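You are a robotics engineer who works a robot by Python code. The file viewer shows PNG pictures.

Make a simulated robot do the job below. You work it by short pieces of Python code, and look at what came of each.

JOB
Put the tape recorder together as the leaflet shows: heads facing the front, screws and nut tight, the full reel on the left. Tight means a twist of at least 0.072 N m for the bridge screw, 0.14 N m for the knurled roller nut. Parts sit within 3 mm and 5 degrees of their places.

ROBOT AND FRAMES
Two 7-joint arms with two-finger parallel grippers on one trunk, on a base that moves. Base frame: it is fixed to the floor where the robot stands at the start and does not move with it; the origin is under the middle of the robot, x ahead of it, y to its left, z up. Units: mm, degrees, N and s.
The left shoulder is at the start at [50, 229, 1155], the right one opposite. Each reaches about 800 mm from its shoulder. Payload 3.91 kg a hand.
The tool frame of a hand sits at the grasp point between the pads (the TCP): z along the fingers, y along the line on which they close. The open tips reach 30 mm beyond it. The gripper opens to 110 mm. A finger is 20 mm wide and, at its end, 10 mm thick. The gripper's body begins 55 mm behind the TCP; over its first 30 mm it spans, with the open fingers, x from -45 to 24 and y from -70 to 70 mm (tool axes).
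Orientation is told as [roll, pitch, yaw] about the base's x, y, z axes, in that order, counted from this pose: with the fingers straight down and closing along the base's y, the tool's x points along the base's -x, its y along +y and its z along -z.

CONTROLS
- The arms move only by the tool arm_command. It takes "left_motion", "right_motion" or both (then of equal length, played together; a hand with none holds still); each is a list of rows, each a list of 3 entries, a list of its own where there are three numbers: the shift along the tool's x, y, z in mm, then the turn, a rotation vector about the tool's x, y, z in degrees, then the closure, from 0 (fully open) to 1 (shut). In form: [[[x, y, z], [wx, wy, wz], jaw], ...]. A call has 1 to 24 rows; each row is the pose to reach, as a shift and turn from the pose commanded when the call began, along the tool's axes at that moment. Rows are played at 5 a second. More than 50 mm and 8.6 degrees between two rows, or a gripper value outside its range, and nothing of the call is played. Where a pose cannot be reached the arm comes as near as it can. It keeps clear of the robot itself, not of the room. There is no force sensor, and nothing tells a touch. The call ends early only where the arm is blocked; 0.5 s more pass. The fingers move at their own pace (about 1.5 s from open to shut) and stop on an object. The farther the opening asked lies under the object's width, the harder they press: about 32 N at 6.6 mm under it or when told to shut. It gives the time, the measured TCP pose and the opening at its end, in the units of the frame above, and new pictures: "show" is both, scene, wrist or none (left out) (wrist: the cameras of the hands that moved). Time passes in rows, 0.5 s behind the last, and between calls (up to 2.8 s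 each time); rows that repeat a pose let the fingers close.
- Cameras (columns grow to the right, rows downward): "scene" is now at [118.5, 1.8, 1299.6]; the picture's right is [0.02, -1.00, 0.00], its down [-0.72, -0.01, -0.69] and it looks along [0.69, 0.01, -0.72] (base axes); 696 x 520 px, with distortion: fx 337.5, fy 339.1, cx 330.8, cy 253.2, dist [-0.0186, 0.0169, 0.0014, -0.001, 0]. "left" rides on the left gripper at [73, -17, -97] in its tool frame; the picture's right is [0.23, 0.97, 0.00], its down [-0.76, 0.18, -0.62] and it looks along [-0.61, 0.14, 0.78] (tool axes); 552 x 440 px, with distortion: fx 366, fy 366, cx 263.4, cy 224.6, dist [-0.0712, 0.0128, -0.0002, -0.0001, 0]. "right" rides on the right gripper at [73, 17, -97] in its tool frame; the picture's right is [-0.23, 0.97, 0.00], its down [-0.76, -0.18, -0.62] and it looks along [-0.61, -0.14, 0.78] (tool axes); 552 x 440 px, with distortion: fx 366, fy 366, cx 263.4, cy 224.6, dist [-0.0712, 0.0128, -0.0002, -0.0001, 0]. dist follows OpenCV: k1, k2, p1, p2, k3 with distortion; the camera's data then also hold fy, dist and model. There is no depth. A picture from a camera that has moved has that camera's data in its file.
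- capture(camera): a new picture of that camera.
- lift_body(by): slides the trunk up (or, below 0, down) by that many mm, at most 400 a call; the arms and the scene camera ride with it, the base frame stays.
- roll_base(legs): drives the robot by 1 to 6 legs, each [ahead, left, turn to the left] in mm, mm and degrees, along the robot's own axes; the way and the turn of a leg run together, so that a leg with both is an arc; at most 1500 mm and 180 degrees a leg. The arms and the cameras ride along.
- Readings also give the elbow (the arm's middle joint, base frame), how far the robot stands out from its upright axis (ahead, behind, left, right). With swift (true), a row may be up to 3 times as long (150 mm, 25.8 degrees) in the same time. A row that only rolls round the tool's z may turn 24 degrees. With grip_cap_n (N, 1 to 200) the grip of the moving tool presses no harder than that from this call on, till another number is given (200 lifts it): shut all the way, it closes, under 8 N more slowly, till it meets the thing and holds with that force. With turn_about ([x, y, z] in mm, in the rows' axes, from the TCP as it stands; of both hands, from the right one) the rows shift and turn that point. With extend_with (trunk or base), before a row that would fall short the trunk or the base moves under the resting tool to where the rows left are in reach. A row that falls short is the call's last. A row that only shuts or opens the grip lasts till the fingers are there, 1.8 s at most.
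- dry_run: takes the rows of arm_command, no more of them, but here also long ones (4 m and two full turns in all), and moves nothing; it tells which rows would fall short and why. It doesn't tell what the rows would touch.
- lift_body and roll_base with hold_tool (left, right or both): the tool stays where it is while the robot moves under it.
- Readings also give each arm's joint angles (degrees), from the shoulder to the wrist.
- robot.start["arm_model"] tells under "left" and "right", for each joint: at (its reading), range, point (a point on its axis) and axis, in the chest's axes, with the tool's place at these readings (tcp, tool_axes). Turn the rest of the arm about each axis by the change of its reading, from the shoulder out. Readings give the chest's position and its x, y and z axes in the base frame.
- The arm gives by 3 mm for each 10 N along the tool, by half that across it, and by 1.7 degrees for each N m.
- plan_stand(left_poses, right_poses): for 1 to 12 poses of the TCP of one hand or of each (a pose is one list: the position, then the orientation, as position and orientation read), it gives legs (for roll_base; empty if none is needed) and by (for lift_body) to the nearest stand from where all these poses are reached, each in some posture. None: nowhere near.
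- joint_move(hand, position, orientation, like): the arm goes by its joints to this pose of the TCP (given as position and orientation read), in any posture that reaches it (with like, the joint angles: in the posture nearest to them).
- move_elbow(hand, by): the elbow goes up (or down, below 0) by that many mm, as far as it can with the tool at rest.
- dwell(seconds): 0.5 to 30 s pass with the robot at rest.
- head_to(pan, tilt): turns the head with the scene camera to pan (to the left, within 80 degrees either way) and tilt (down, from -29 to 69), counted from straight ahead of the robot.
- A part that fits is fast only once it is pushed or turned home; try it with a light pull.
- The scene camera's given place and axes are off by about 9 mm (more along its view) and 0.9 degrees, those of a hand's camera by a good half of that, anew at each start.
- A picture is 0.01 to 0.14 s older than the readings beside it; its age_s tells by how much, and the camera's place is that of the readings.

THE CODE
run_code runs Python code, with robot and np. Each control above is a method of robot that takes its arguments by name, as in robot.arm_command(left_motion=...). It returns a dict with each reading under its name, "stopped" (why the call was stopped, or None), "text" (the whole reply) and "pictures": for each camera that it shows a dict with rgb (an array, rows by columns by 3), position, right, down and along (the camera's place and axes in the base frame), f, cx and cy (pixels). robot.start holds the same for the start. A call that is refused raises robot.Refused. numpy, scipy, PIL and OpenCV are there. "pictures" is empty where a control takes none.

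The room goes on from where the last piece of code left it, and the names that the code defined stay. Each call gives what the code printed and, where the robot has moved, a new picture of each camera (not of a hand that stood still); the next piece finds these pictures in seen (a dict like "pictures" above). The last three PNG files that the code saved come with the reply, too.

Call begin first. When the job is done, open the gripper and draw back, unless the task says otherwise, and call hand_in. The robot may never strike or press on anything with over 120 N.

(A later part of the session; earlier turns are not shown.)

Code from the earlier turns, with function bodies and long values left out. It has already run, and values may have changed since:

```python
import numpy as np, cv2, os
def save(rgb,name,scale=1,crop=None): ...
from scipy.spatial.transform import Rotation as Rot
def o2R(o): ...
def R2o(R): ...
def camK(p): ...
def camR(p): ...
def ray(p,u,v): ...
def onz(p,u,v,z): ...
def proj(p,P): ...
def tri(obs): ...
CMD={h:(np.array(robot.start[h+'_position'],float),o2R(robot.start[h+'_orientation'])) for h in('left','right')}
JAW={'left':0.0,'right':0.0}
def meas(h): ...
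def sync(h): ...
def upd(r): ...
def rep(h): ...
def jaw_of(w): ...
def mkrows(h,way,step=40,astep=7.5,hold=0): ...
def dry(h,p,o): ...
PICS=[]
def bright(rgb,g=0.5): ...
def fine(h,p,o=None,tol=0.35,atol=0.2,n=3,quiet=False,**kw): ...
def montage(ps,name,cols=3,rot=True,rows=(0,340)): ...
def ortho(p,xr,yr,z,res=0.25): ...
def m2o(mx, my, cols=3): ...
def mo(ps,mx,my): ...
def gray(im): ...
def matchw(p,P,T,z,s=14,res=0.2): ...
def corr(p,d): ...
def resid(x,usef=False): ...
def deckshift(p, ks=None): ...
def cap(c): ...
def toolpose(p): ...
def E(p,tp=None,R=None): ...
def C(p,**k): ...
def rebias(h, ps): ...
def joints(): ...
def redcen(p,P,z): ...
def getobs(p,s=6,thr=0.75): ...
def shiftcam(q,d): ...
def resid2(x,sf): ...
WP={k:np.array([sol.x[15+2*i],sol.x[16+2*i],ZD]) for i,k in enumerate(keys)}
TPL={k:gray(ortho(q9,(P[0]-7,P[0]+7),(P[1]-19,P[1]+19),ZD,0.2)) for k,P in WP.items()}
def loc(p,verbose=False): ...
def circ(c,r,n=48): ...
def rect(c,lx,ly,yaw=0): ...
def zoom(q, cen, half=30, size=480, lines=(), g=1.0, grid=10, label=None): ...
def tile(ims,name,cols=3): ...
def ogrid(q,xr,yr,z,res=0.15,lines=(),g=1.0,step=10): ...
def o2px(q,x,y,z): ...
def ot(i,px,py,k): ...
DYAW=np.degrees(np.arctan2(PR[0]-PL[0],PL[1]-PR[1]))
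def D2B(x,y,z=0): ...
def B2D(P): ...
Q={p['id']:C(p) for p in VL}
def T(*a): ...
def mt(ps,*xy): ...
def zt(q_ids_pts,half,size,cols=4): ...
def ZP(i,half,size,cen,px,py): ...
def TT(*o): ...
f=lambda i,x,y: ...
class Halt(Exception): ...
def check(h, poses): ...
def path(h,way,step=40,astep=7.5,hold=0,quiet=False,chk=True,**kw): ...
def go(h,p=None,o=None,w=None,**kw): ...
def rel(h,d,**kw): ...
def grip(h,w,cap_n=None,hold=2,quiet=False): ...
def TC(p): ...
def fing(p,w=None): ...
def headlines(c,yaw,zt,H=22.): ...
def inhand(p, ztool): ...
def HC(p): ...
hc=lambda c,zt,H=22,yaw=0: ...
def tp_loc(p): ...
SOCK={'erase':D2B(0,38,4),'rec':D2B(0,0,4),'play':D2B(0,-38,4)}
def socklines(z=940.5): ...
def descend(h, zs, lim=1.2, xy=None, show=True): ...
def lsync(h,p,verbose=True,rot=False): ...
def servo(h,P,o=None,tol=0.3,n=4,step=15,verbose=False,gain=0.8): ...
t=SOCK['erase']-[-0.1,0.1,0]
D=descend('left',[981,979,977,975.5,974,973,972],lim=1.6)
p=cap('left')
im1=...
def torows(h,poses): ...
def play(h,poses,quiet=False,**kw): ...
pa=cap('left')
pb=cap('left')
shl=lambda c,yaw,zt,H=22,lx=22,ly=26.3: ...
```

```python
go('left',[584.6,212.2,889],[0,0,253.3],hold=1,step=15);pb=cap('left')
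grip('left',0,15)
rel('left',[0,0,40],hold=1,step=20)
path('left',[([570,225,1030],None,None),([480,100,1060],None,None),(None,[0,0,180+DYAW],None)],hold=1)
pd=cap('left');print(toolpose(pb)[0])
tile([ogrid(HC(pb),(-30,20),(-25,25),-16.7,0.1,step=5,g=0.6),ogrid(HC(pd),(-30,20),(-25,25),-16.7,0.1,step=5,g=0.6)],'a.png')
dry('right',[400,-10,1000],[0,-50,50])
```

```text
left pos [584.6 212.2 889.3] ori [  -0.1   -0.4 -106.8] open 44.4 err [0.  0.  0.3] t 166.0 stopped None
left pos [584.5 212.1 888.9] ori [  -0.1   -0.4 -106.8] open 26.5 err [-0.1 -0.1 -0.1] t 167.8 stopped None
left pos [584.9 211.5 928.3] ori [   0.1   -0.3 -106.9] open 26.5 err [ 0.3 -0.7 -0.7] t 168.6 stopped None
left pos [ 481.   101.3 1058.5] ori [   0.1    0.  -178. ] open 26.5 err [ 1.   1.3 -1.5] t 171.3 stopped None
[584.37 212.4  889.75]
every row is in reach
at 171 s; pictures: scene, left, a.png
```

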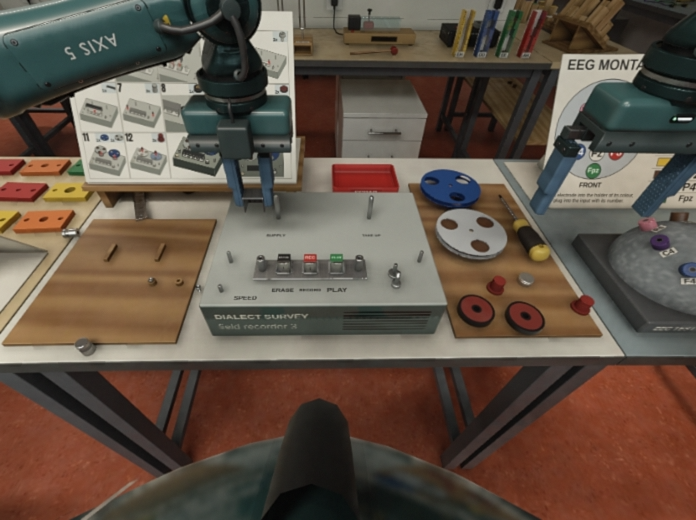

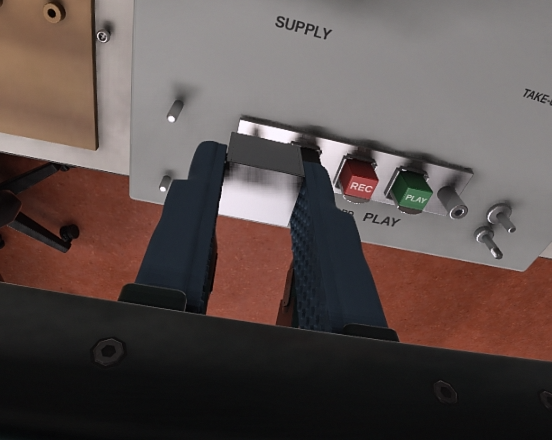

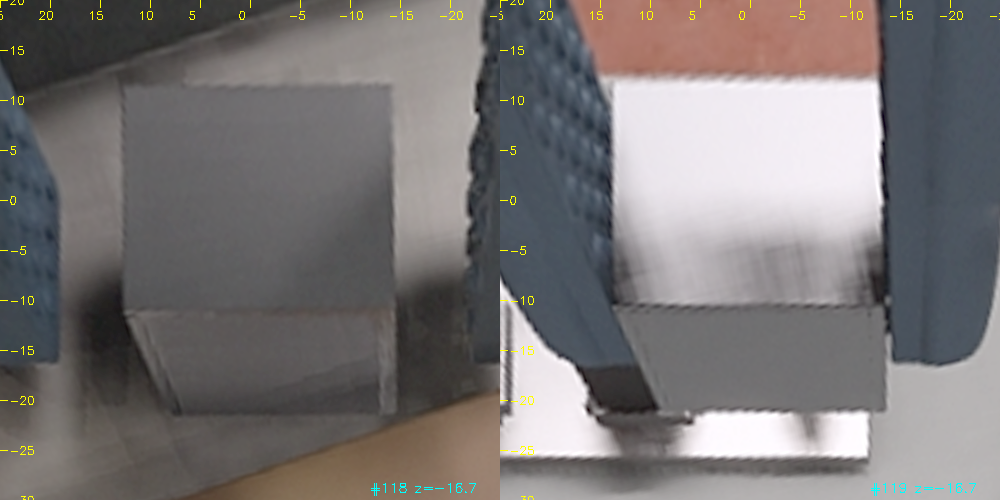

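```python
path('left',[([495,10,1030],None,None),([495,10,990],None,None)],hold=1,quiet=True)
p=cap('left');lsync('left',p)
D=descend('left',[980,977,975.5,974,972.5,971.5,970.5],lim=1.5)
rel('left',[0,0,30],quiet=True)
c=SOCK['play']
ims=[ogrid(loc(PICS[i]),(430,466),(-29,7),941.5,0.07,step=5,lines=[rect([c[0],c[1],941.5],26,24,DYAW)]) for i in (57,59,48,9,52,51)]
tile(ims,'a.png')
```

```text
loc tool [496.9   10.27 990.09] [   0.03   -0.06 -177.93] words 3 err [1.9  0.27 0.09] [-0.03  0.06  0.11]
 z cmd 980.0 at [497.19   9.52 979.61] err [ 0.29 -0.74 -0.39] ori [  -0.08   -0.09 -177.93] w 3 open 26.5
 z cmd 977.0 at [496.54  10.63 976.9 ] err [-0.36  0.37 -0.1 ] ori [  -0.05   -0.07 -177.92] w 3 open 26.5
 z cmd 975.5 at [496.52  10.39 975.17] err [-0.38  0.12 -0.33] ori [  -0.05   -0.09 -177.95] w 3 open 26.5
 z cmd 974.0 at [496.49  10.33 973.81] err [-0.42  0.06 -0.19] ori [  -0.06   -0.06 -177.94] w 2 open 26.5
 z cmd 972.5 at [496.44  10.26 971.8 ] err [-0.46 -0.   -0.7 ] ori [  -0.09   -0.08 -177.93] w 2 open 26.5
 z cmd 971.5 at [495.64  10.24 971.8 ] err [-1.26 -0.03  0.3 ] ori [  -0.02   -0.01 -177.92] w 2 open 26.5
 z cmd 970.5 at [495.5   10.82 971.77] err [-1.4   0.56  1.27] ori [   0.01   -0.06 -177.92] w 2 open 26.5
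at 177 s; pictures: scene, left, a.png
```

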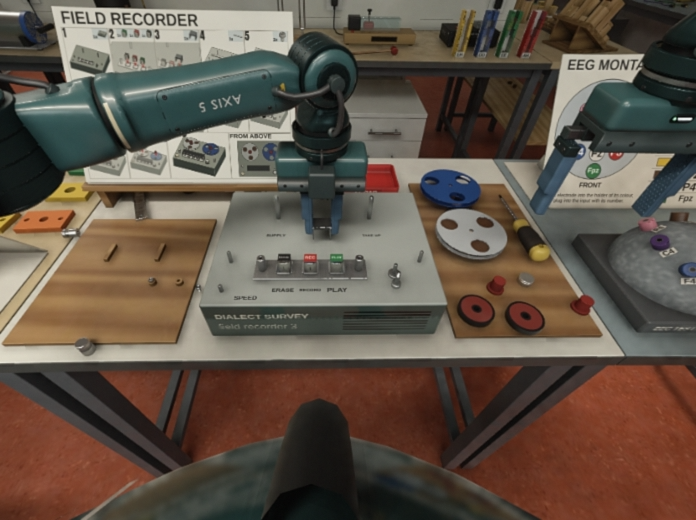

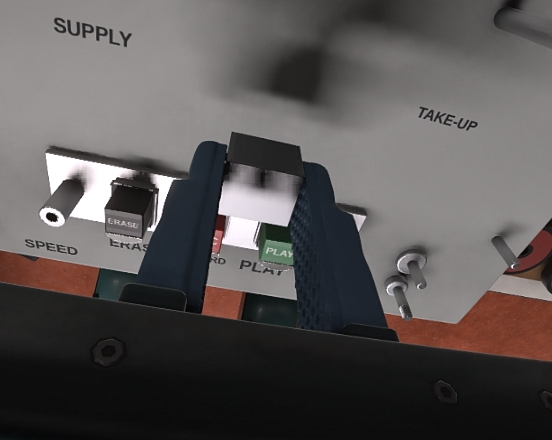

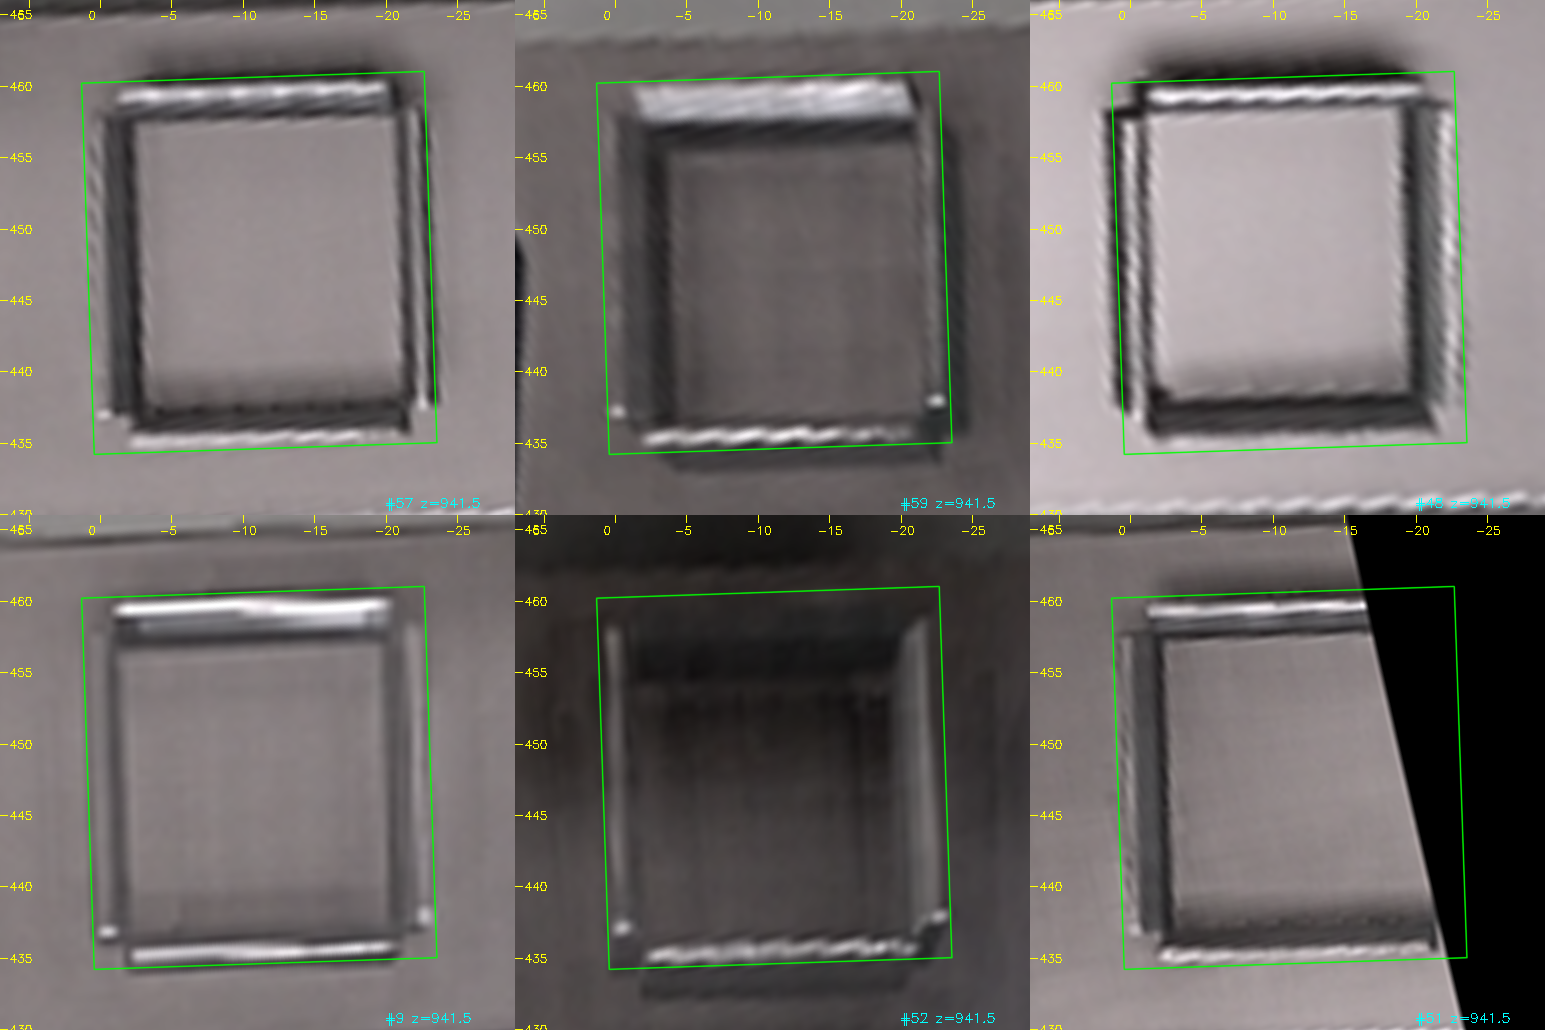

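```python
t=D2B(3.7,-37.9,0)
path('left',[([480,0,1015],None,None),([t[0],t[1],1015],None,None)],quiet=True)
p0=servo('left',[t[0],t[1],1005],[0,0,180+DYAW])
p=servo('left',[t[0],t[1],984],[0,0,180+DYAW],step=8)
D=descend('left',[981.5,979.5,977.5,976,975,974,973],lim=1.6)
tile([ogrid(loc(x),(430,480),(-40,20),941.5,0.1,g=0.7,lines=[rect([c[0],c[1],941.5],25.6,23.6,DYAW)]) for x in (p,D[-1])],'a.png',3)
```

```text
servo n 4 at [ 450.49  -10.88 1004.94] err [-0.83  0.   -0.06] rot [0.01 0.05 0.18] words 1
servo n 4 at [451.63 -10.67 984.17] err [0.3  0.22 0.17] rot [0.03 0.04 0.13] words 1
 z cmd 981.5 at [451.97 -11.89 982.23] err [ 0.64 -1.01  0.73] ori [  -0.11   -0.02 -177.88] w 1 open 26.5
 z cmd 979.5 at [451.27 -11.65 980.76] err [-0.05 -0.76  1.26] ori [  -0.06   -0.   -177.9 ] w 1 open 26.5
 z cmd 977.5 at [451.41 -11.64 980.71] err [ 0.09 -0.76  3.21] ori [  -0.08   -0.1  -177.91] w 1 open 26.5
 held up
at 184 s; pictures: scene, left, a.png
```

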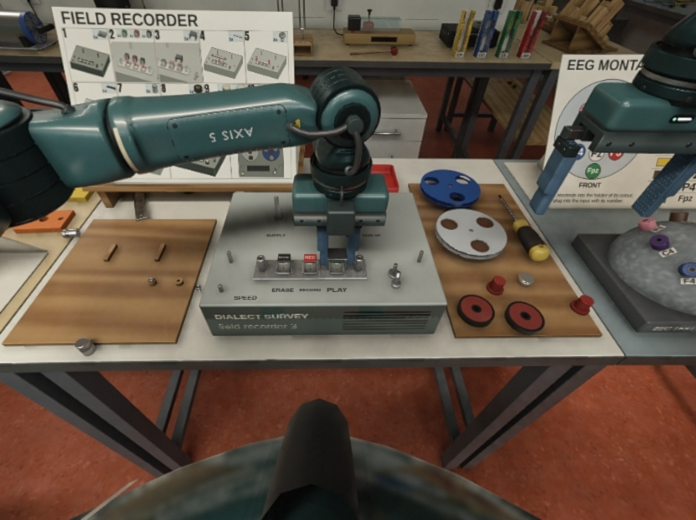

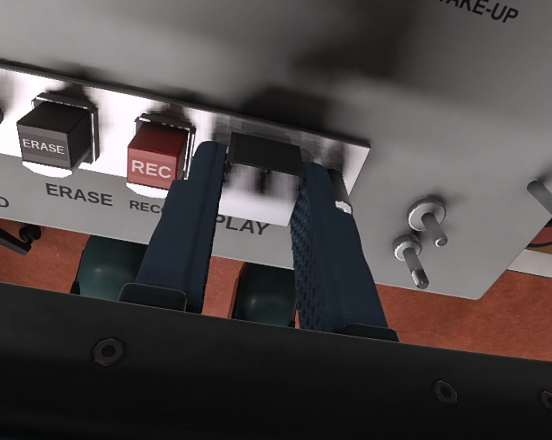

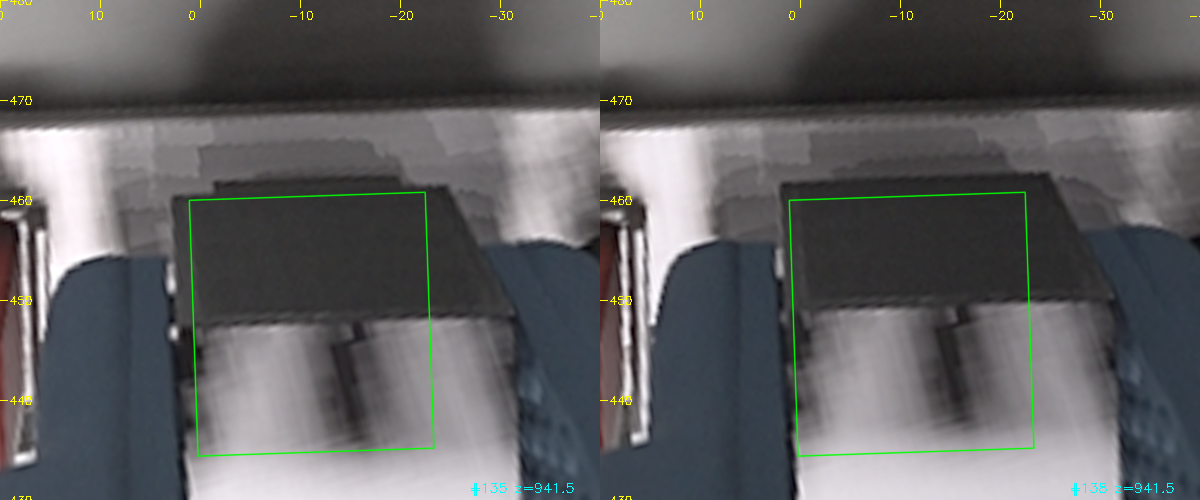

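```python
def look(h,tag=''):
    p=cap(h);a,R=tp_loc(p);print(tag,'cmd',CMD[h][0],'at',a,'deck',B2D(a)[:2],'err',a-CMD[h][0],'ori',R2o(R),'w',p['nw'],'open',p['open']);return p,a
P0=CMD['left'][0].copy()
go('left',[P0[0],P0[1],979.8],hold=1,quiet=True,chk=False);look('left')
for dy in (0.5,1.0,1.5):
    go('left',[P0[0]+0.2,P0[1]+dy,979.6],hold=1,quiet=True,chk=False);p,a=look('left')
    if a[2]<980.2: break
```

```text
cmd [451.33 -10.89 979.8 ] at [451.83 -11.08 979.68] deck [  4.2  -38.11] err [ 0.51 -0.19 -0.12] ori [  -0.11   -0.12 -177.9 ] w 1 open 26.5
 cmd [451.53 -10.39 979.6 ] at [451.97 -11.2  979.97] deck [  4.33 -38.24] err [ 0.44 -0.82  0.37] ori [  -0.1    -0.06 -177.89] w 1 open 26.5
at 186 s; pictures: scene
```

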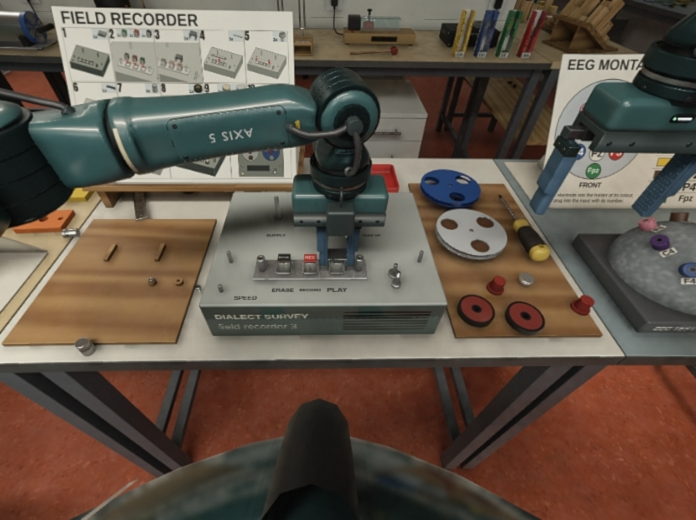

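```python
HS={k:(7,19) for k in WP};OFF=set()
def addlm(k,p,P,hx,hy):
    P=np.array(P,float);WP[k]=P;HS[k]=(hx,hy);TPL[k]=gray(ortho(loc(p),(P[0]-hx,P[0]+hx),(P[1]-hy,P[1]+hy),P[2],0.2))
def matchlm(q,k,s=4,res=0.2):
    P=WP[k];hx,hy=HS[k];T=TPL[k]
    I=gray(ortho(q,(P[0]-hx-s,P[0]+hx+s),(P[1]-hy-s,P[1]+hy+s),P[2],res))
    M=cv2.matchTemplate(I,T,cv2.TM_CCOEFF_NORMED);_,mx,_,(c,r)=cv2.minMaxLoc(M)
    if not(0<c<M.shape[1]-1 and 0<r<M.shape[0]-1): return None,0
    dc=0.5*(M[r,c-1]-M[r,c+1])/(M[r,c-1]-2*M[r,c]+M[r,c+1]);dr=0.5*(M[r-1,c]-M[r+1,c])/(M[r-1,c]-2*M[r,c]+M[r+1,c])
    return proj(q,np.array([P[0]+s-(r+dr)*res,P[1]+s-(c+dc)*res,P[2]])),mx
def getobs(p,s=5,thr=0.78):
    o=[];q=C(p)
    for k,P in WP.items():
        if k in OFF: continue
        uvp=proj(q,P)
        if not(5<uvp[0]<547 and 3<uvp[1]<340) or (P-q['position'])@q['along']<20: continue
        uv,mx=matchlm(q,k,s)
        if mx>thr: o.append((k,uv))
    return o
# half-word landmarks help when a finger hides part of a word
class _P(dict): pass
refp=PICS[9]
for k,dy in (('PLAY',8),('RECORD',8),('ERASE',8),('TAKEUP',8),('SUPPLY',8),('SPEED',8)):
    addlm(k+'_l',refp,WP[k]+[-0.27,dy,0],5.6,8.6);addlm(k+'_r',refp,WP[k]+[0.27,-dy,0],5.6,8.6)
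# head-top height from two opposite views
for z in (958,958.5,959,959.5,960):
    P=np.array([448.4,26.7,z]);addlm('hREC',PICS[115],P,4,8);uv,mx=matchlm(loc(PICS[119]),'hREC');print(z,onz(loc(PICS[119]),*uv,z)-P,mx)
```

```text
958 [-0.89 -0.18  0.  ] 0.9426153898239136
958.5 [-0.38 -0.01  0.  ] 0.9529944658279419
959 [0.13 0.17 0.  ] 0.9432998895645142
959.5 [0.63 0.34 0.  ] 0.9449740052223206
960 [1.14 0.52 0.  ] 0.9349730014801025
at 186 s; pictures: none, as the robot has not moved
```

```python
addlm('hREC',PICS[115],[448.4,26.7,958.8],4,8);addlm('hERA',PICS[115],[447.6,64.4,958.8],4,8)
look('left')
D=descend('left',[978,976.5,975.3,974.3,973.3],lim=2.0)
tile([ogrid(loc(x),(430,480),(-40,20),937,0.1,g=0.7,lines=[rect([c[0],c[1],937],25.6,23.6,DYAW)]) for x in (D[-1],)]+[ogrid(HC(D[-1]),(-30,20),(-25,25),-16.7,0.1,step=5,g=0.6)],'a.png',3)
```

```text
cmd [451.53 -10.39 979.6 ] at [451.9  -11.2  979.53] deck [  4.27 -38.23] err [ 0.38 -0.81 -0.07] ori [  -0.14   -0.2  -177.94] w 6 open 26.5
 z cmd 978.0 at [451.85 -11.18 978.29] err [ 0.32 -0.79  0.29] ori [  -0.05   -0.19 -177.96] w 6 open 26.5
 z cmd 976.5 at [451.76 -10.67 976.52] err [ 0.23 -0.28  0.02] ori [  -0.07   -0.21 -177.95] w 6 open 26.5
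 z cmd 975.3 at [451.76 -10.66 975.73] err [ 0.24 -0.27  0.43] ori [  -0.08   -0.2  -177.94] w 6 open 26.5
 z cmd 974.3 at [451.76 -10.67 975.7 ] err [ 0.24 -0.28  1.4 ] ori [  -0.09   -0.2  -177.94] w 6 open 26.5
 z cmd 973.3 at [451.75 -10.68 975.68] err [ 0.22 -0.29  2.38] ori [  -0.08   -0.19 -177.94] w 6 open 26.5
 held up
at 188 s; pictures: scene, left, a.png
```

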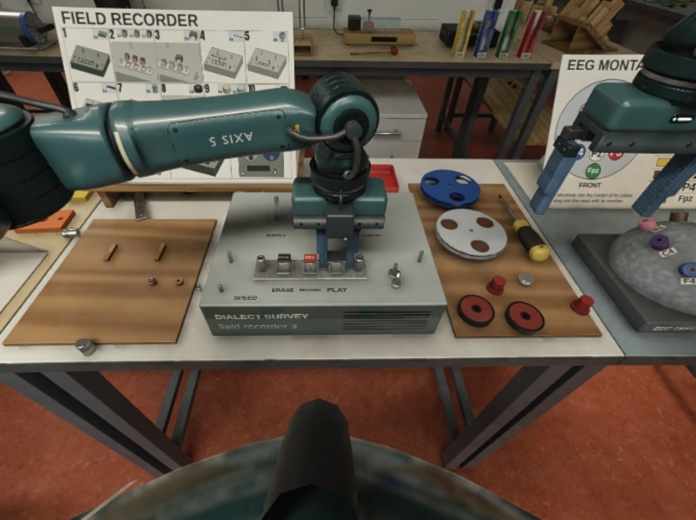

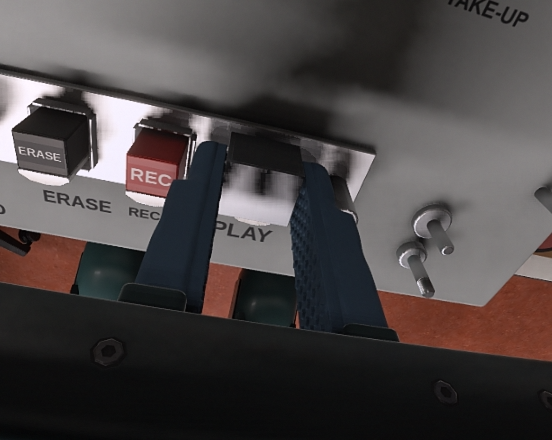

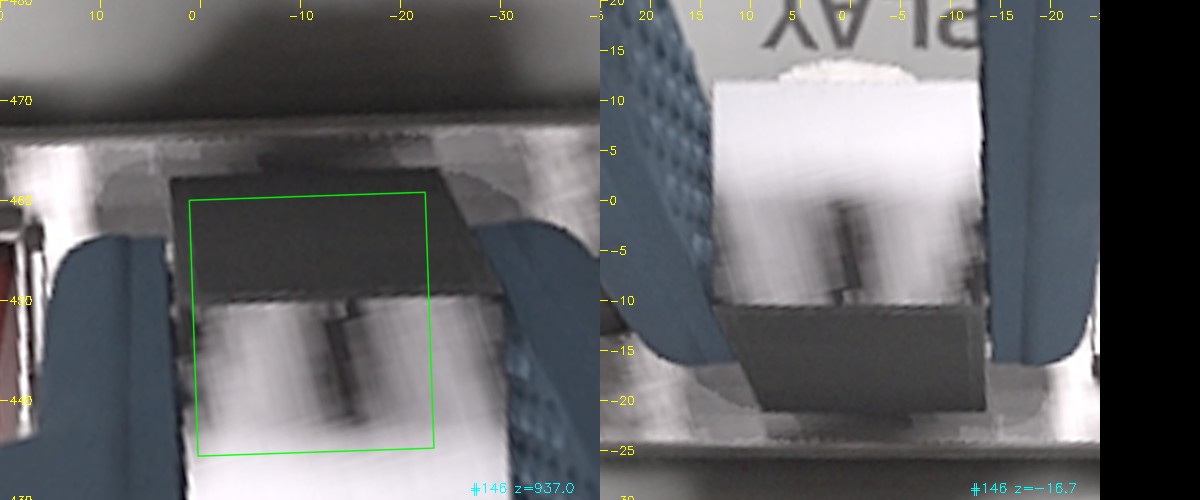

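```python
P0=CMD['left'][0].copy()
go('left',[P0[0]-0.9,P0[1],975.6],hold=1,quiet=True,chk=False);look('left')
grip('left',30,hold=1)
rel('left',[0,0,45],step=12,hold=1,quiet=True)
p,a=look('left');lsync('left',p)
go('left',[470,60,1050],quiet=True);go('left',o=[0,0,90],quiet=True);go('left',o=[0,0,0],w=110,quiet=True)
go('left',[400,10,1030],hold=2,quiet=True);p2,a=look('left');lsync('left',p2)
tile([zoom(loc(p2),D2B(0,-10,15),110,800,grid=50,g=0.8)],'a.png')
path('left',[([480,300,1030],[0,-10,10],None),([600,380,980],[0,-10,10],None)],hold=1)
pa=cap('left')
go('left',[610,385,940],[0,-25,10],hold=1);pb=cap('left')
montage([pa,pb],'b.png',2);joints()
```

```text
cmd [450.63 -10.39 975.6 ] at [451.01 -10.79 975.7 ] deck [  3.39 -37.79] err [ 0.38 -0.41  0.1 ] ori [  -0.08   -0.16 -177.94] w 6 open 26.5
left pos [451.9 -11.1 973.9] ori [  -0.1    0.  -177.9] open 29.4 err [ 1.27 -0.71 -1.7 ] t 189.2 stopped None
 cmd [ 450.63  -10.39 1020.6 ] at [ 450.61  -10.47 1020.61] deck [  2.99 -37.46] err [-0.02 -0.09  0.01] ori [  -0.04   -0.1  -177.92] w 9 open 29.4
loc tool [ 450.61  -10.47 1020.61] [  -0.04   -0.1  -177.92] words 9 err [-0.02 -0.09  0.01] [0.04 0.1  0.13]
 cmd [ 400.   10. 1030.] at [ 401.45    9.02 1029.64] deck [-45.47 -16.3 ] err [ 1.45 -0.98 -0.36] ori [-0.06 -0.18  0.04] w 20 open 109.8
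loc tool [ 401.45    9.02 1029.64] [-0.06 -0.18  0.04] words 20 err [ 1.45 -0.98 -0.36] [-0.06 -0.18  0.04]
left pos [594.5 379.1 983.6] ori [  0.  -10.   10.1] open 109.8 err [-5.5 -0.9  3.6] t 198.4 stopped None
left pos [605.8 384.7 940.1] ori [  0.  -25.   10.3] open 109.8 err [-4.2 -0.3  0.1] t 199.1 stopped None
left [76.5, 53.9, -79.6, 77.1, -112.0, 66.9, -143.9] elbow [245.0, 465.5, 1127.4]
right [99.5, 61.0, -80.2, 104.8, -80.7, 106.3, -134.6] elbow [214.1, -490.2, 1203.0]
chest [0.9, -0.0, 1169.6]
at 199 s; pictures: scene, left, a.png, b.png
```

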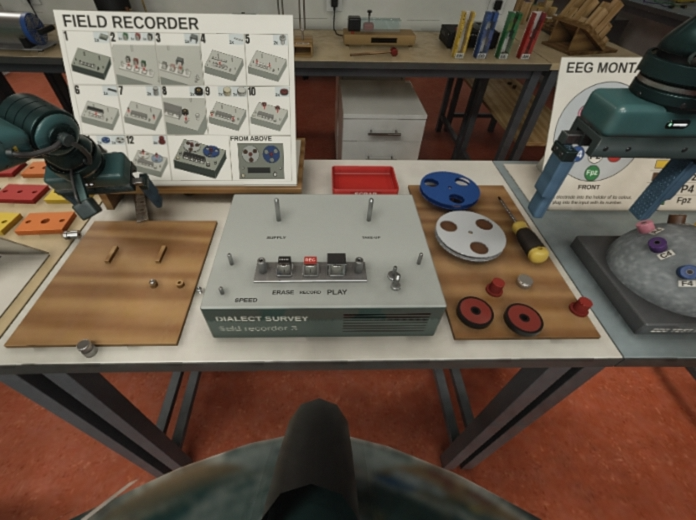

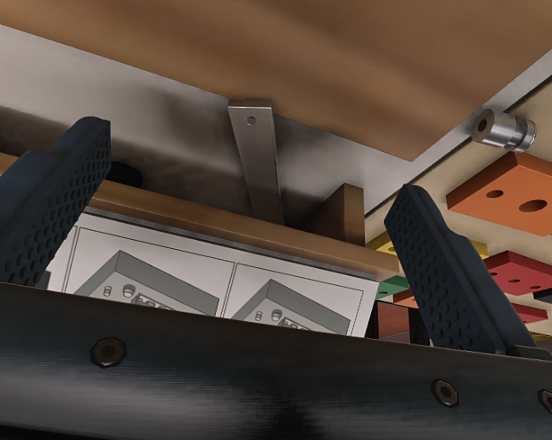

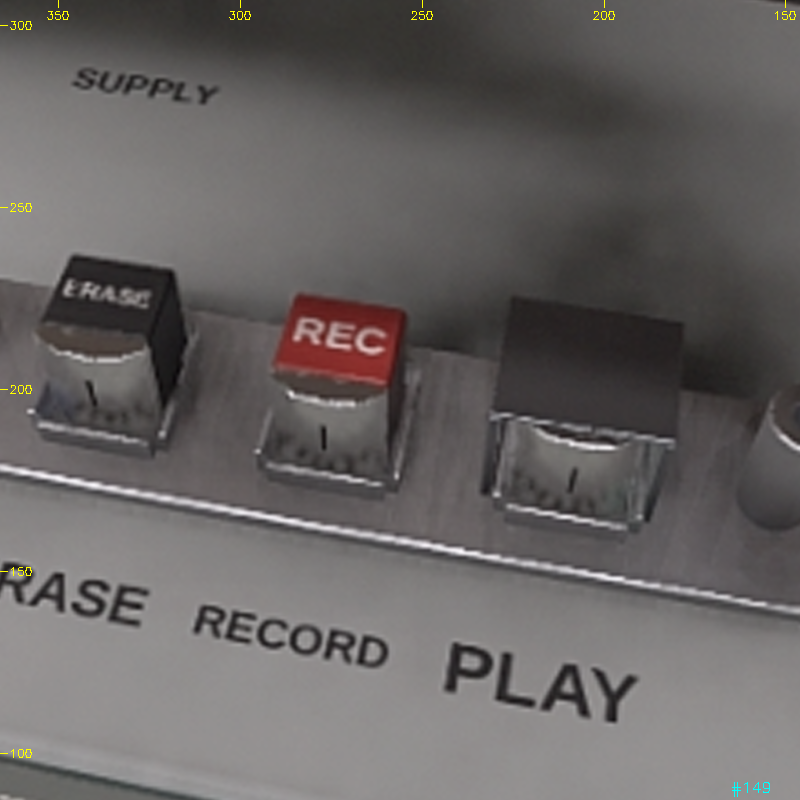

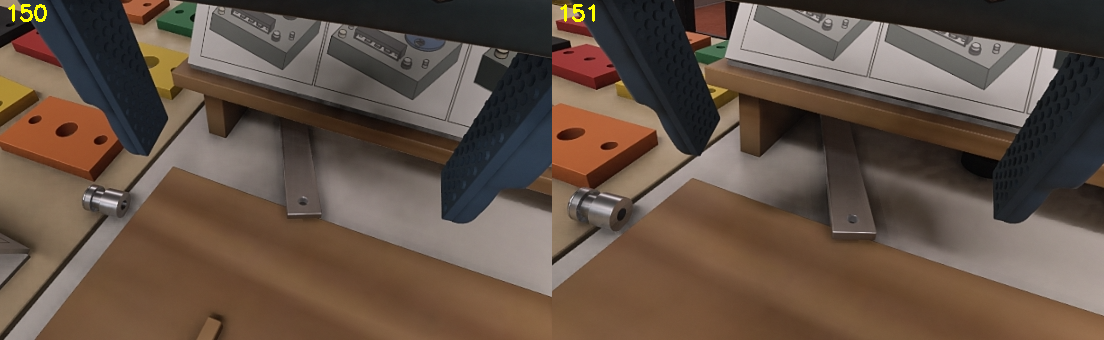

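```python
rebias('left',[pa,pb])
QQ={i:C(PICS[i]) for i in (6,7,67,150,151)}
cen=[650,385,860]
tile([zoom(QQ[i],cen,40,400,g=0.8) for i in (7,67,150,151)]+[zoom(QQ[i],[680,480,880],60,400,g=0.7,grid=20) for i in (6,7,150,151)],'a.png',4)
```

```text
rebias [-4.85 -0.12  2.39] [-0.    0.01  0.18]
at 199 s; pictures: a.png
```

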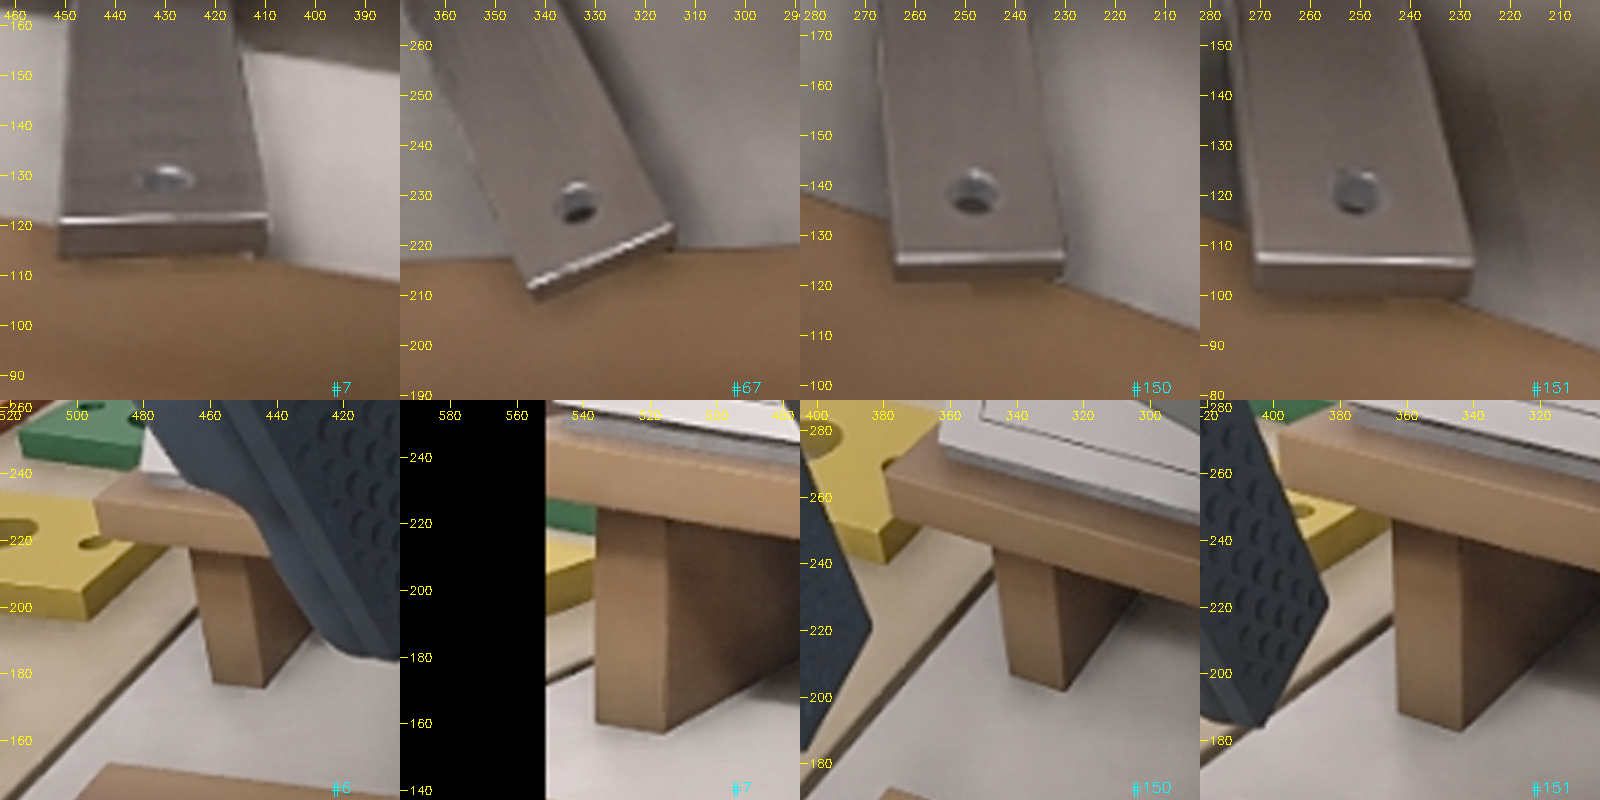

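```python
Q.update(QQ)
f=lambda i,x,y:ZP(i,40,400,cen,x,y)
print('hole');bh=TT(f(7,165,180),f(67,577,202),f(150,972,191),f(151,1356,191))
print('end L top');bl=TT(f(7,60,219),f(67,526,287),f(150,895,259),f(151,1255,257))
print('end R top');br=TT(f(7,267,215),f(67,674,224),f(150,1064,254),f(151,1475,262))
print('end L bot');TT(f(7,60,256),f(67,538,302),f(150,897,280),f(151,1258,296))
print('width',np.linalg.norm(bl-br),'dir',np.degrees(np.arctan2(*(bl-br)[[1,0]]))-90)
f=lambda i,x,y:ZP(i,60,400,[680,480,880],x,y)
print('foot R');TT(f(6,264,688),f(7,667,733),f(150,1063,691),f(151,1462,733))
print('shelf top L');TT(f(6,95,498),f(150,886,473),f(151,1279,437))
print('shelf bot L');TT(f(6,99,535),f(150,892,508),f(151,1282,478))
tile([zoom(QQ[7],(220,150),110,700,g=0.45,grid=20),zoom(QQ[6],(220,170),110,700,g=0.45,grid=20)],'a.png')
tile([ogrid(QQ[i],(630,800),(340,480),857,0.3,step=20,g=0.6) for i in (7,150,151)],'b.png')
```

```text
hole
[647.51 388.46 862.47] [0.41, 0.57, 0.32, 0.89]
end L top
[633.02 393.53 863.67] [0.37, 0.35, 0.51, 0.99]
end R top
[643.33 374.28 862.79] [0.44, 0.7, 0.26, 0.85]
end L bot
[632.86 392.91 859.32] [0.54, 0.56, 0.53, 1.12]
width 21.854093190614837 dir 28.194024468830307
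foot R
[685.43 469.29 850.09] [1.03, 1.0, 0.74, 0.78]
shelf top L
[678.7  504.79 907.99] [0.66, 0.48, 1.04]
shelf bot L
[678.16 504.81 898.74] [1.41, 0.69, 1.23]
at 199 s; pictures: a.png, b.png
```

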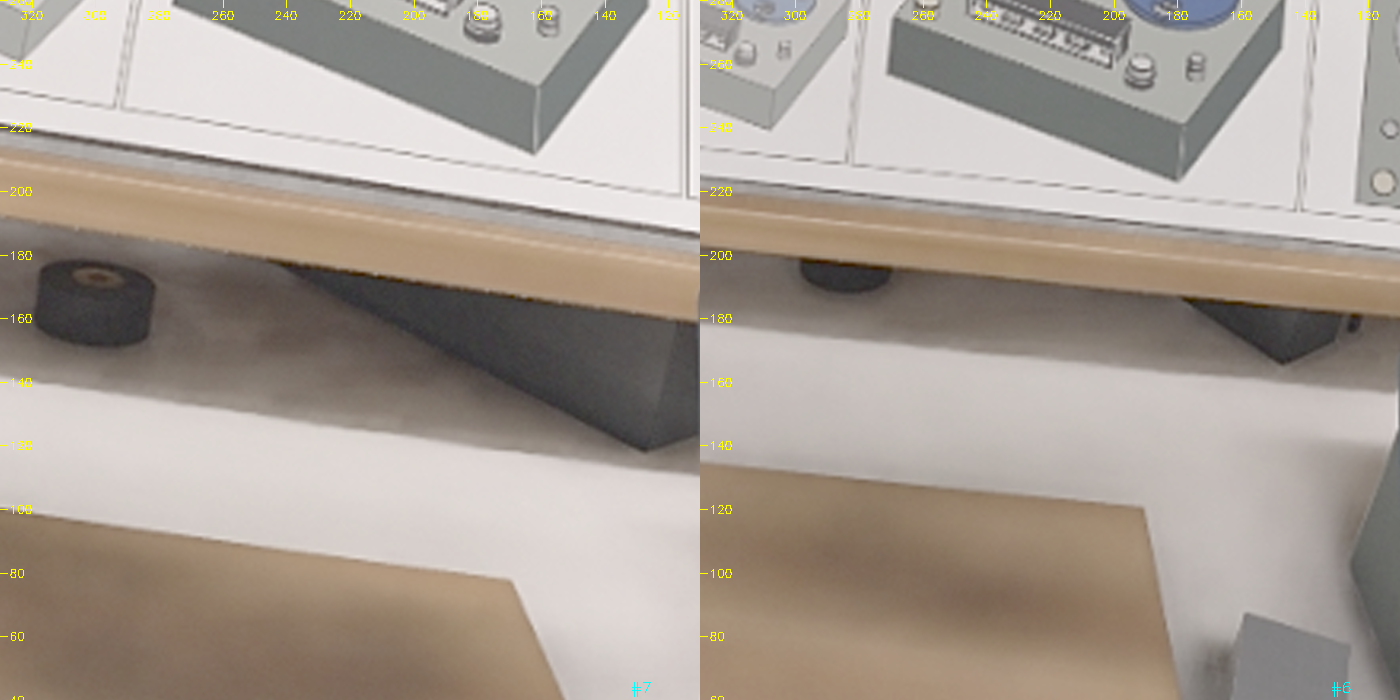

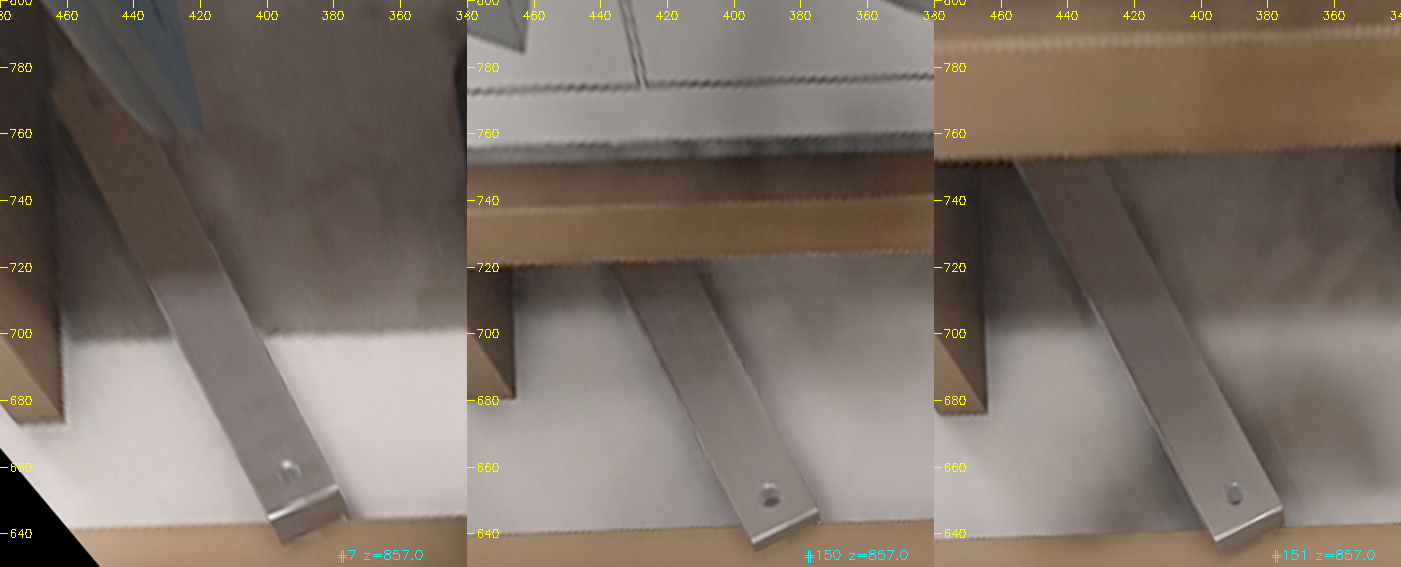

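```python
q=QQ[7]
for nm,uv in [('roller front base',(301,151.5)),('cover near corner',(127,118.5)),('cover back edge far',(240,176)),('cover end',(112,124))]: print(nm,onz(q,*uv,850.5))
q=QQ[6]
for nm,uv in [('roller front base',(283,188.5)),('cover near corner',(147,166)),('cover back edge far',(178,186)),('cover end',(130,174)),('cover leg',(125,176)),('deck back-left foot',(126,103))]: print(nm,onz(q,*uv,850.5))
print('roller hole',TT((QQ[7],300,173),(QQ[7],300,173.01),(C(PICS[151]),*proj(C(PICS[151]),onz(QQ[7],300,173,862)))) if 0 else onz(QQ[7],300,173,862.5))
path('left',[([590,340,950],[0,-45,-8],None),([610,310,925],[0,-52,-12],None)],hold=1)
pa=cap('left');print(C(pa)['position'])
save(bright(np.rot90(pa['rgb'],2),0.5),'a.png',3,(60,110,500,380));joints()
```

```text
roller front base [743.19 323.15 850.5 ]
cover near corner [731.57 178.43 850.5 ]
cover back edge far [838.5  268.25 850.5 ]
cover end [747.89 159.49 850.5 ]
roller front base [739.83 321.91 850.5 ]
cover near corner [728.16 180.26 850.5 ]
cover back edge far [759.98 208.12 850.5 ]
cover end [747.04 157.85 850.5 ]
cover leg [752.2  151.04 850.5 ]
deck back-left foot [640.61 180.85 850.5 ]
roller hole [762.65 326.47 862.5 ]
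left pos [612.5 311.5 921.7] ori [  0.2 -51.8 -12.2] open 109.8 err [ 2.5  1.5 -3.3] t 200.7 stopped None
[496.17 320.69 923.5 ]
left [64.3, 59.4, -78.6, 92.4, -134.0, 33.8, -140.6] elbow [207.7, 487.3, 1098.5]
right [99.5, 61.0, -80.3, 104.9, -80.7, 106.3, -134.6] elbow [214.1, -490.2, 1203.0]
chest [0.9, -0.1, 1169.6]
at 201 s; pictures: scene, left, a.png
```

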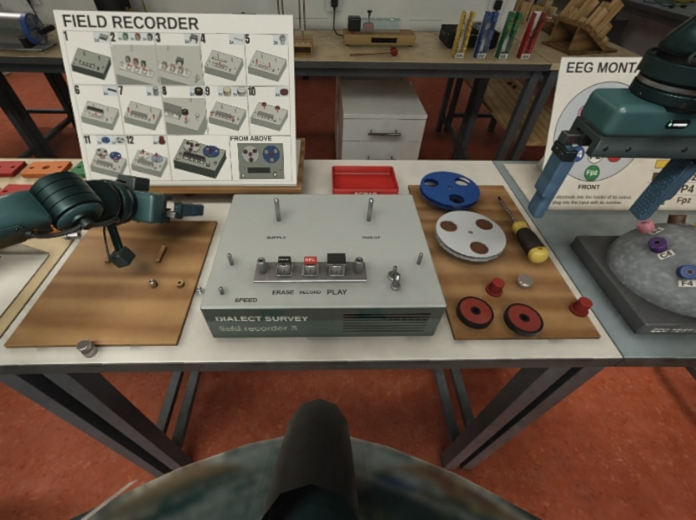

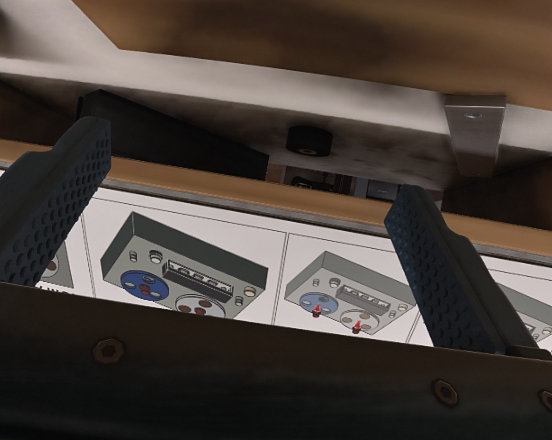

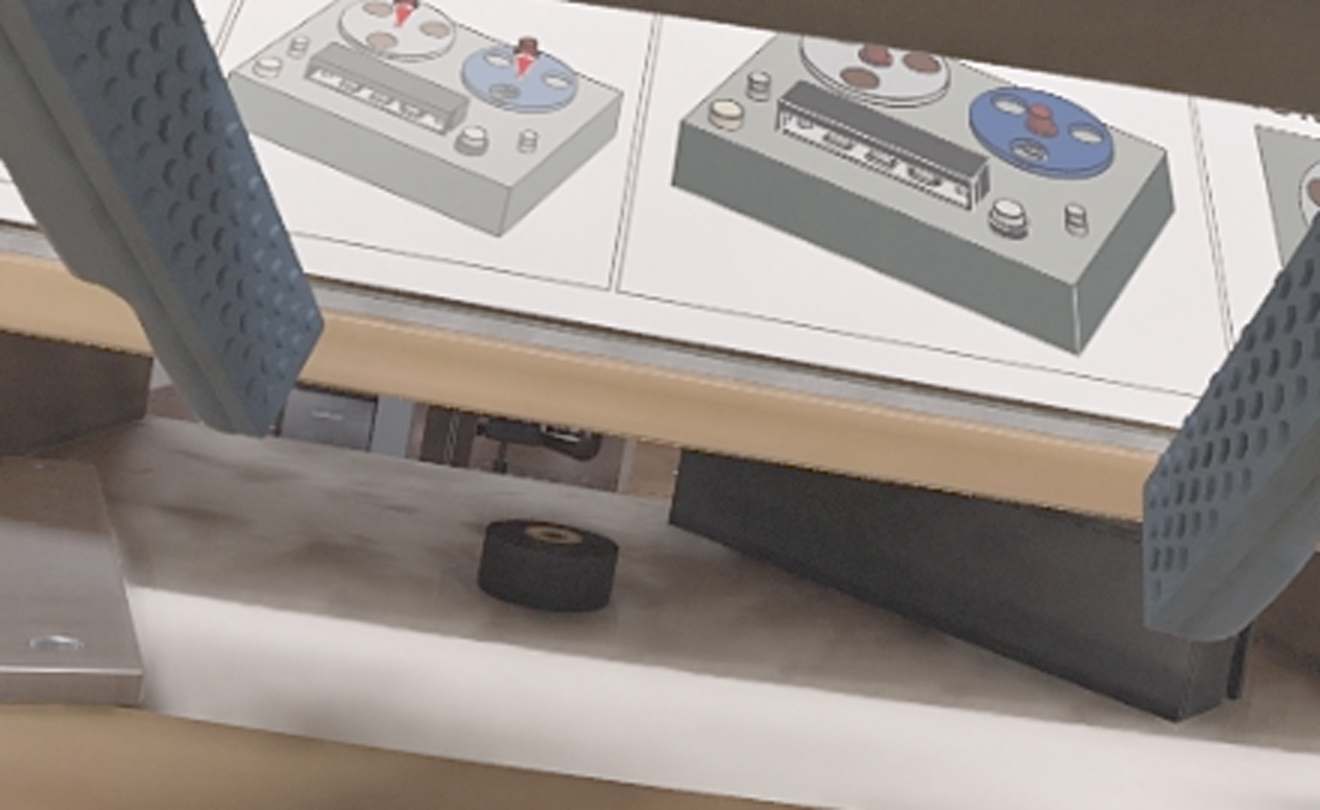

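```python
QQ[152]=C(pa);q=QQ[152]
def a2(px,py): return 551-(60+px/3),439-(110+py/3)
for nm,xy in [('roller front base',(548,611)),('cover near corner',(1179,721)),('cover far corner',(668,522)),('cover end',(1222,699)),('leg',(1240,699)),('left foot back',(148,420)),('table back',(400,462)),('table back',(620,494))]: print(nm,onz(q,*a2(*xy),850.5))
print('roller hole',TT((QQ[7],300,173),(q,*a2(553,535))))
print('roller base',TT((QQ[7],301,151.5),(q,*a2(548,611)),(QQ[6],283,188.5)))
path('left',[([560,330,980],[0,-30,0],None),([480,330,1040],[0,0,0],None)],quiet=True)
for P,o in [([700,0,1000],[0,-35,60]),([740,0,1000],[0,-40,60]),([720,-20,1020],[0,-45,45])]:
    print(check('right',mkrows('right',[(np.array(P,float),o2R(o),None)])))
```

```text
roller front base [738.64 322.4  850.5 ]
cover near corner [727.93 178.81 850.5 ]
cover far corner [858.35 289.19 850.5 ]
cover end [750.   155.25 850.5 ]
leg [752.21 149.02 850.5 ]
left foot back [878.83 470.96 850.5 ]
table back [883.36 383.61 850.5 ]
table back [894.19 305.15 850.5 ]
[758.83 325.35 863.34] [0.95, 0.95]
roller hole [758.83 325.35 863.34]
[740.07 322.42 850.74] [1.1, 0.64, 0.6]
roller base [740.07 322.42 850.74]
(False, 'right hand would fall short: row 8, 9, 10, 11 (row 8: joint 7 at its end (1 is at the shoulder); short by 37.0 mm and 6.0 degrees; another posture of the arm reaches the last pose; with extend_with the robot looks for a place from which the rows are in reach)')
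(False, 'right hand would fall short: row 8, 9, 10, 11, 12 (row 8: joint 7 at its end (1 is at the shoulder); short by 32.0 mm and 5.0 degrees; no clear posture reaches the last pose from here; it does with the base 100.0 mm ahead and 0.0 to the left; with extend_with the robot looks for a place from which the rows are in reach)')
(False, 'right hand would fall short: row 9, 10, 11 (row 9: joint 7 at its end (1 is at the shoulder); short by 6.0 mm and 1.0 degrees; another posture of the arm reaches the last pose; with extend_with the robot looks for a place from which the rows are in reach)')
at 203 s; pictures: scene, left
```

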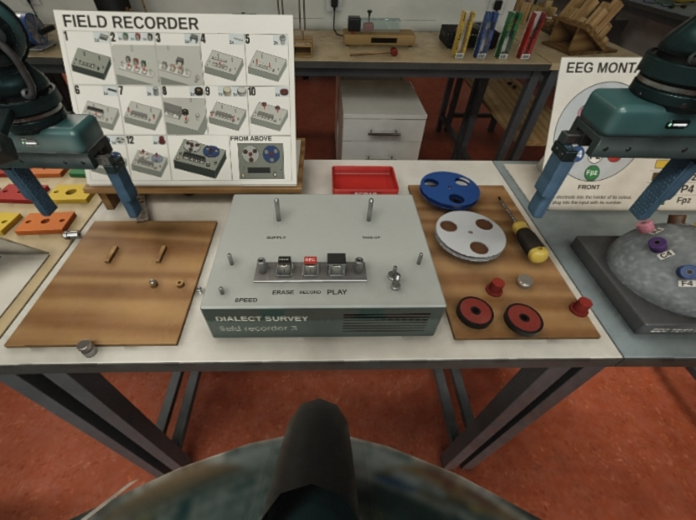

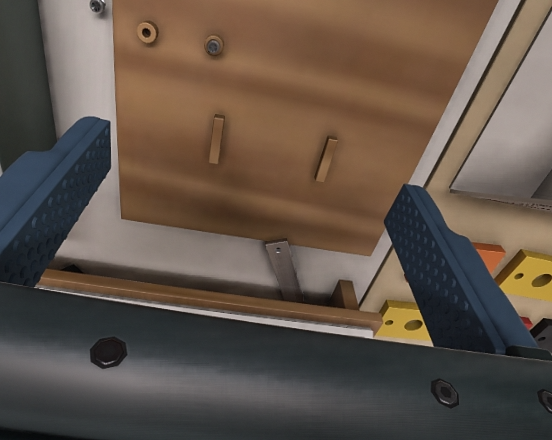

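```python
cands=[([740,-20,1030],[0,-55,35]),([720,-20,1035],[0,-50,35]),([700,-20,1040],[0,-45,35]),([690,-20,1040],[0,-45,30])]
for P,o in cands:
    ok,t=check('right',mkrows('right',[(np.array(P,float),o2R(o),None)]));print(P,o,ok)
    if ok: break
if ok:
    go('right',P,o,hold=1);pa=cap('right');save(bright(np.rot90(pa['rgb'],2),0.7),'a.png',2.5,(0,100,552,440));joints()
```

```text
[740, -20, 1030] [0, -55, 35] False
[720, -20, 1035] [0, -50, 35] True
right pos [ 718.2  -21.7 1032.6] ori [  0.  -50.   34.9] open 110.1 err [-1.8 -1.7 -2.4] t 205.7 stopped None
left [87.7, 58.3, -76.6, 93.1, -90.7, 101.5, -145.5] elbow [230.7, 486.1, 1166.6]
right [86.8, 13.3, -86.6, 53.2, -99.9, 40.6, -172.4] elbow [355.7, -281.0, 1155.5]
chest [1.1, -0.0, 1169.6]
at 206 s; pictures: scene, right, a.png
```

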